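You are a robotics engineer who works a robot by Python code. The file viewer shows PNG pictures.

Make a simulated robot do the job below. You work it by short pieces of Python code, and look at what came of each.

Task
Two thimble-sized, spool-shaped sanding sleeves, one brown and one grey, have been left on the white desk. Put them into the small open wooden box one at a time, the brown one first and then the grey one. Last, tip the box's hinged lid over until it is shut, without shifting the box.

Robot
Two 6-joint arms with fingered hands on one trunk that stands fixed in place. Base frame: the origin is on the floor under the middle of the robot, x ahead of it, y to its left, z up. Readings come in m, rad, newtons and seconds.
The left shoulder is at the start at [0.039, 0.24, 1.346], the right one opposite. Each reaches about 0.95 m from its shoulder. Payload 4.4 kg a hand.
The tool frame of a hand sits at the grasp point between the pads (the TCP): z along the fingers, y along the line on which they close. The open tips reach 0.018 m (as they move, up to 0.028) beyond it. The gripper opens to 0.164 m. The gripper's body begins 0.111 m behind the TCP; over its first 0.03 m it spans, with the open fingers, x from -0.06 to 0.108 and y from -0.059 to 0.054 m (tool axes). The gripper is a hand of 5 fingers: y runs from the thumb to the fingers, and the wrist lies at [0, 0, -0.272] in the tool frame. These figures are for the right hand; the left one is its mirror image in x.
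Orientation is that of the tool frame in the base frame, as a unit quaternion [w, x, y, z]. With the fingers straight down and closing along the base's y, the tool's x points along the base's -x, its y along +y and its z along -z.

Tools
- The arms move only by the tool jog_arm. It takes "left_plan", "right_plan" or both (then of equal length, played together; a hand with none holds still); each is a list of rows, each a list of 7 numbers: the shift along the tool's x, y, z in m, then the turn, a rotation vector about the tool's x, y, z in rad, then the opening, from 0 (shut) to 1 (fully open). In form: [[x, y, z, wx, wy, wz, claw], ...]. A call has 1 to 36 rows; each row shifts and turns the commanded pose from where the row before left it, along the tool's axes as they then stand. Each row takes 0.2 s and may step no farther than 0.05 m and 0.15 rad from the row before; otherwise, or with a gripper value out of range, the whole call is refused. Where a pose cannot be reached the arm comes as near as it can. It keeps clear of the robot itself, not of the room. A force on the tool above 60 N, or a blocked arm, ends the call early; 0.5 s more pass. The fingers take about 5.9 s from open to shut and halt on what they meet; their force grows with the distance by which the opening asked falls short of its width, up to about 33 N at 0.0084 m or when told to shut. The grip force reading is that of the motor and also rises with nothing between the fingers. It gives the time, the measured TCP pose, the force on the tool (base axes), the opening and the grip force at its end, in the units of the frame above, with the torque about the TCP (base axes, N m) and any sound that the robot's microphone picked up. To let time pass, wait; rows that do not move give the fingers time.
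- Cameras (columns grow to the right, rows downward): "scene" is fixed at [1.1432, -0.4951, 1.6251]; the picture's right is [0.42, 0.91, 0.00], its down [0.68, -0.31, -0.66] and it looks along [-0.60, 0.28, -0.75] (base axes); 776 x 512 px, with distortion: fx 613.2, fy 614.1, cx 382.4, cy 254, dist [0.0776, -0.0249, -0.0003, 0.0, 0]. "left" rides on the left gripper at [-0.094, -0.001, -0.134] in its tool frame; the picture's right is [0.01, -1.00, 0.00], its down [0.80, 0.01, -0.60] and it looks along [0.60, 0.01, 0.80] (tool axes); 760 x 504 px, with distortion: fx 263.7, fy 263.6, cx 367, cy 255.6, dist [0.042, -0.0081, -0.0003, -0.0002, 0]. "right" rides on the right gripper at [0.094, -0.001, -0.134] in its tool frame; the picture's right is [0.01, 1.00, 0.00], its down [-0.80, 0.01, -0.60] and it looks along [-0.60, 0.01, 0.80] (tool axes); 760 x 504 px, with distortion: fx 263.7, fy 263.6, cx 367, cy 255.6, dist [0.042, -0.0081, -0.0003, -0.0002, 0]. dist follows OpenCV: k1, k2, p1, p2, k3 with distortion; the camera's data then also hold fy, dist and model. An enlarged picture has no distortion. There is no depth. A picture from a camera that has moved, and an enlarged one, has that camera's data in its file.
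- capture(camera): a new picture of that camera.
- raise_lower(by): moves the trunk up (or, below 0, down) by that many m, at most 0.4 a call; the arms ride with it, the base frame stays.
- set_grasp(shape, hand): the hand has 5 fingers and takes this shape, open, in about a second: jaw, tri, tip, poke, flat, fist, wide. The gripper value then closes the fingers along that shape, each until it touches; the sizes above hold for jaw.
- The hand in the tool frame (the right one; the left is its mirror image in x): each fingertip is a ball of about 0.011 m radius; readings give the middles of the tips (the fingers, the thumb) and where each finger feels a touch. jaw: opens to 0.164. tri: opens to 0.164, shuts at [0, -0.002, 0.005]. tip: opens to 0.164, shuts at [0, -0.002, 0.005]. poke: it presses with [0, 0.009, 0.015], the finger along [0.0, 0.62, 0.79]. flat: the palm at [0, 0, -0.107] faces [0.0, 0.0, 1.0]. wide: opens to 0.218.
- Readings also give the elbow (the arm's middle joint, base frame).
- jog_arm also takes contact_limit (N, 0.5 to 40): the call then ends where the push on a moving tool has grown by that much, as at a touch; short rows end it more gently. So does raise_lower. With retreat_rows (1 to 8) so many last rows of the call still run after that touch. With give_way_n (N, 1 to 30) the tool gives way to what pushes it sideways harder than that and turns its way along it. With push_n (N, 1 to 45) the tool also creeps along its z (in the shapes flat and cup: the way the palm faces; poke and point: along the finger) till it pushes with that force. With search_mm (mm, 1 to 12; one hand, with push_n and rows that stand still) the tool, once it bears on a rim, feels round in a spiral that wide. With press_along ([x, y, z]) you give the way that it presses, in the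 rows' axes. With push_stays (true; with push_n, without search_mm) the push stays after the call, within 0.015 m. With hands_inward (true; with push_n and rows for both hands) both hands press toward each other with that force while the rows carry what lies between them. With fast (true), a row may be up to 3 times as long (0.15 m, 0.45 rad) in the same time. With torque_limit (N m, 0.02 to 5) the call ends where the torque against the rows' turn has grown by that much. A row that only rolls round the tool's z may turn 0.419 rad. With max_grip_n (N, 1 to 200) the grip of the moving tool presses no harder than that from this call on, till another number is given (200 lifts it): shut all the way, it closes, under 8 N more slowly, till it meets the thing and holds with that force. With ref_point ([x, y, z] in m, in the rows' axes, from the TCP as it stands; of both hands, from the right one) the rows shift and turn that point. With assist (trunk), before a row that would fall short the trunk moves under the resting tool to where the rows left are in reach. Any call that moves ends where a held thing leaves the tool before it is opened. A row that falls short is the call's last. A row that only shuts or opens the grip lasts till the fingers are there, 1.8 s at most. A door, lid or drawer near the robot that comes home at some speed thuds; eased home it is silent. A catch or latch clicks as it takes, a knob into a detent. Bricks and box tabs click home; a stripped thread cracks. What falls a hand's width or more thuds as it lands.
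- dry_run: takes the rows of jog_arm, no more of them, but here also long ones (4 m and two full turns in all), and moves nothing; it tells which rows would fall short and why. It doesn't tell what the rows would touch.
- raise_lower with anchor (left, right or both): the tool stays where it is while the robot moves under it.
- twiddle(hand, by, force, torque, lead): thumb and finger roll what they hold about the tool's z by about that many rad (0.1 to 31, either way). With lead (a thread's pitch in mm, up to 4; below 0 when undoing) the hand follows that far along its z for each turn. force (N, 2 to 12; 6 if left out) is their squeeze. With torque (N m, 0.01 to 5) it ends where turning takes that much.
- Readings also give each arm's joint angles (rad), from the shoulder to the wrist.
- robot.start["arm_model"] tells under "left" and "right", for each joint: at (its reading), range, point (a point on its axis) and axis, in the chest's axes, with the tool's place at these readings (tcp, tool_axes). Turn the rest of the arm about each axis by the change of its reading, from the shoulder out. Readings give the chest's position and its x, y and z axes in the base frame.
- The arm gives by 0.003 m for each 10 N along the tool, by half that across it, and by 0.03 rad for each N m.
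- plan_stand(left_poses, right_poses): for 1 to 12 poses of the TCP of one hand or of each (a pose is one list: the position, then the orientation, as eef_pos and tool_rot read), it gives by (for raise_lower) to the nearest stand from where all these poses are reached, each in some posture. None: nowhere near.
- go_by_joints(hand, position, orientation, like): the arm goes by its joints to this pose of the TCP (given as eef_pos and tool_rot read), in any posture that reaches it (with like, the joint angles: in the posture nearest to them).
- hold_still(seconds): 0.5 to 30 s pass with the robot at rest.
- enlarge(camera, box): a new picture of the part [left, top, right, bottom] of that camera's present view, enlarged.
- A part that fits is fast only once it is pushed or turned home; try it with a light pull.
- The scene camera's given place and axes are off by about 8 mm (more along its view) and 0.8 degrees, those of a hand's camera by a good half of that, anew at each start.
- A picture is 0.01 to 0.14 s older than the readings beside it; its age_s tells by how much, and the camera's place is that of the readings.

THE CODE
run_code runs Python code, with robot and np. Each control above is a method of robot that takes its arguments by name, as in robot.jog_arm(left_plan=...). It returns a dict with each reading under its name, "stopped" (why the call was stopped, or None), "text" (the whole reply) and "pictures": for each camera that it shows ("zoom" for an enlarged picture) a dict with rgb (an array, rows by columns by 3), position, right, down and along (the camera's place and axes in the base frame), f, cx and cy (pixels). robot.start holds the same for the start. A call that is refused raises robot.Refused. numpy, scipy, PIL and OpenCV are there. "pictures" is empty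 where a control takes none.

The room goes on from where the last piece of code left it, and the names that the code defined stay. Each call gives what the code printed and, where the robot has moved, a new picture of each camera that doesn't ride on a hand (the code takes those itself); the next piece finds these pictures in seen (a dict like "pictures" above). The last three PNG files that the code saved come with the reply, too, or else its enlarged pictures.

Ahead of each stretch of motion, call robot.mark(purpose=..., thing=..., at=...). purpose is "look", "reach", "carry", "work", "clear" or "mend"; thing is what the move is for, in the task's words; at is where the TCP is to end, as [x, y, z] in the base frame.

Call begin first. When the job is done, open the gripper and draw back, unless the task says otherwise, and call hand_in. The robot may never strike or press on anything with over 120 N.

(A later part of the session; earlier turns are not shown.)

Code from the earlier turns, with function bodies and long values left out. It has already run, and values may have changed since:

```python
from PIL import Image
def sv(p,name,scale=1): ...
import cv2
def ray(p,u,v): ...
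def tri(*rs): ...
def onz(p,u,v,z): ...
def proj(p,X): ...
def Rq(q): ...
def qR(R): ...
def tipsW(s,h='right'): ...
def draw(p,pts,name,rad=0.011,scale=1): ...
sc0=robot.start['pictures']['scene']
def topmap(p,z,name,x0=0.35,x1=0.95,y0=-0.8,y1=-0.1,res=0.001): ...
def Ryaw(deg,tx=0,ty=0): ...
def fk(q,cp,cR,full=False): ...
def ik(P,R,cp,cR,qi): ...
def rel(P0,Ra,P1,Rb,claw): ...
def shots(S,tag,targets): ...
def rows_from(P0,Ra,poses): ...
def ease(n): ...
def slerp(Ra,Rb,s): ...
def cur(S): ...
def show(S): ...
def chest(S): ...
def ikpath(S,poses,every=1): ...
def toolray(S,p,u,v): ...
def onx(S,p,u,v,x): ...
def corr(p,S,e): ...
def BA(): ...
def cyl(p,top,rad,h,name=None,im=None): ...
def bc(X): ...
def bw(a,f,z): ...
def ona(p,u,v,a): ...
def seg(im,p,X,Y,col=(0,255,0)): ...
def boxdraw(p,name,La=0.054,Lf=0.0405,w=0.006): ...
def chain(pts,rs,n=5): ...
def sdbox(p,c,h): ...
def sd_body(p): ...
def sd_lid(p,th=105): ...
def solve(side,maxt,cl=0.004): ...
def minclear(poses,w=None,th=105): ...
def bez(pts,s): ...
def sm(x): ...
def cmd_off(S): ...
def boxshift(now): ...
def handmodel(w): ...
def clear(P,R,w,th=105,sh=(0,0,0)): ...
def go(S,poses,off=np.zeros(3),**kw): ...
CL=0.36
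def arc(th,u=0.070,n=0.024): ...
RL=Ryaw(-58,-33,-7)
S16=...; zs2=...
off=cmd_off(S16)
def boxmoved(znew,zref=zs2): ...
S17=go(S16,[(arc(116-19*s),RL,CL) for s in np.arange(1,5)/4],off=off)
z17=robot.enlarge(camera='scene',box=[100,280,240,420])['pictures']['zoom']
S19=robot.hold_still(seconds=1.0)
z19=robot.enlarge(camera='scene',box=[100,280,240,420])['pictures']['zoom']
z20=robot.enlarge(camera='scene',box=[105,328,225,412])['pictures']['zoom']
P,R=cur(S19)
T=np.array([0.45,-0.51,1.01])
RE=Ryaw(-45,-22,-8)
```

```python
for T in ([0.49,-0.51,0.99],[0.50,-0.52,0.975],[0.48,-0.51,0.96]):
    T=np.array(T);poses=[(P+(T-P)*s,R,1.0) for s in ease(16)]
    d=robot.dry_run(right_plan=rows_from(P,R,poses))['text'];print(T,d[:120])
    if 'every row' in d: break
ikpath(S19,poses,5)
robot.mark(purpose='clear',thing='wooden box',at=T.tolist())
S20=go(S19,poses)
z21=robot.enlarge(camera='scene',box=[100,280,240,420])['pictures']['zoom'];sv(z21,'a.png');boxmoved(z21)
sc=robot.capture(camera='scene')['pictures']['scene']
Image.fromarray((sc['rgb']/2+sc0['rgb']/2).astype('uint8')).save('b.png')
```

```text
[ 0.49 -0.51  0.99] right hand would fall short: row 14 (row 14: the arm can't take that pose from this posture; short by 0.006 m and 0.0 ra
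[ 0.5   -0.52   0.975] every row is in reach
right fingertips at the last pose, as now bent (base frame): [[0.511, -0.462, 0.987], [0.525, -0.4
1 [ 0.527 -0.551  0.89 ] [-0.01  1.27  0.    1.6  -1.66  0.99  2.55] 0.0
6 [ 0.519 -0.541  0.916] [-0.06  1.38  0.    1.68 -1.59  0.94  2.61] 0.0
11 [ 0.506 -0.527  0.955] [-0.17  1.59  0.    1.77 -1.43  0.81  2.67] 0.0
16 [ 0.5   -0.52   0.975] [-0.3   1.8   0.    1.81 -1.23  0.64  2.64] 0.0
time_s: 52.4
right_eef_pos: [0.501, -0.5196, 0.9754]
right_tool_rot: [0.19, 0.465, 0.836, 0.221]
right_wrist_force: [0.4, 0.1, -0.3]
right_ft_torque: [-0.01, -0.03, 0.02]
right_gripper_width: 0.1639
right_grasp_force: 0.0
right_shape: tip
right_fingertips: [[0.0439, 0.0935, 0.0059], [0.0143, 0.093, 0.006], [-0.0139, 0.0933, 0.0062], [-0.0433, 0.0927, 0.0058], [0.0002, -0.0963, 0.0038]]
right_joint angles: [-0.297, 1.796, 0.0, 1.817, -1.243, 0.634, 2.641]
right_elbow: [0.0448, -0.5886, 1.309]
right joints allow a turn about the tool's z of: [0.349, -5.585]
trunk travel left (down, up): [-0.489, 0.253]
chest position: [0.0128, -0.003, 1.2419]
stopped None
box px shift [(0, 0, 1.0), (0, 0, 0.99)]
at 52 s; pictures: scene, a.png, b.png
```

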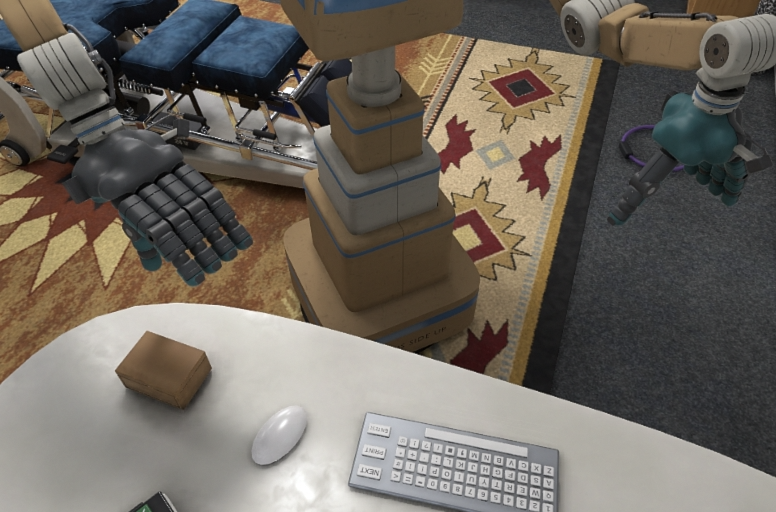

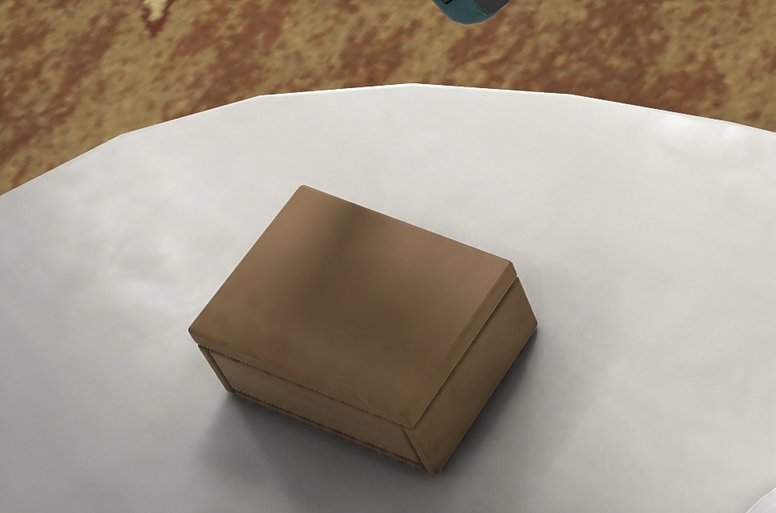

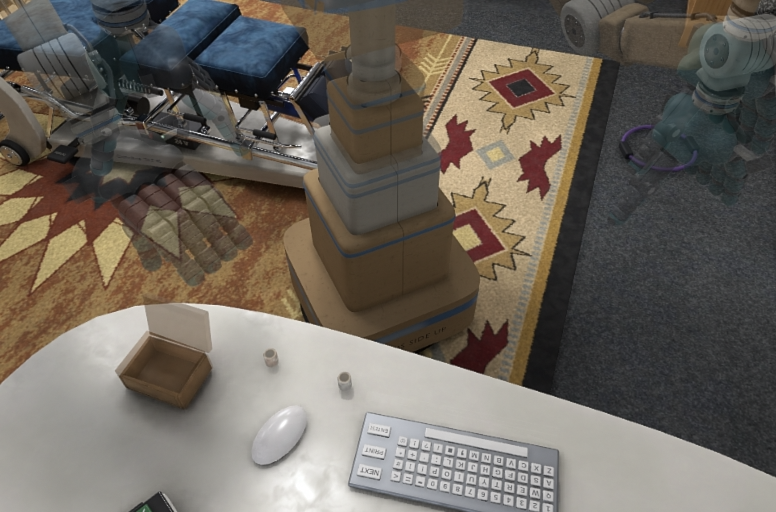

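Request:
hand_in()

```text
Handed in.
```

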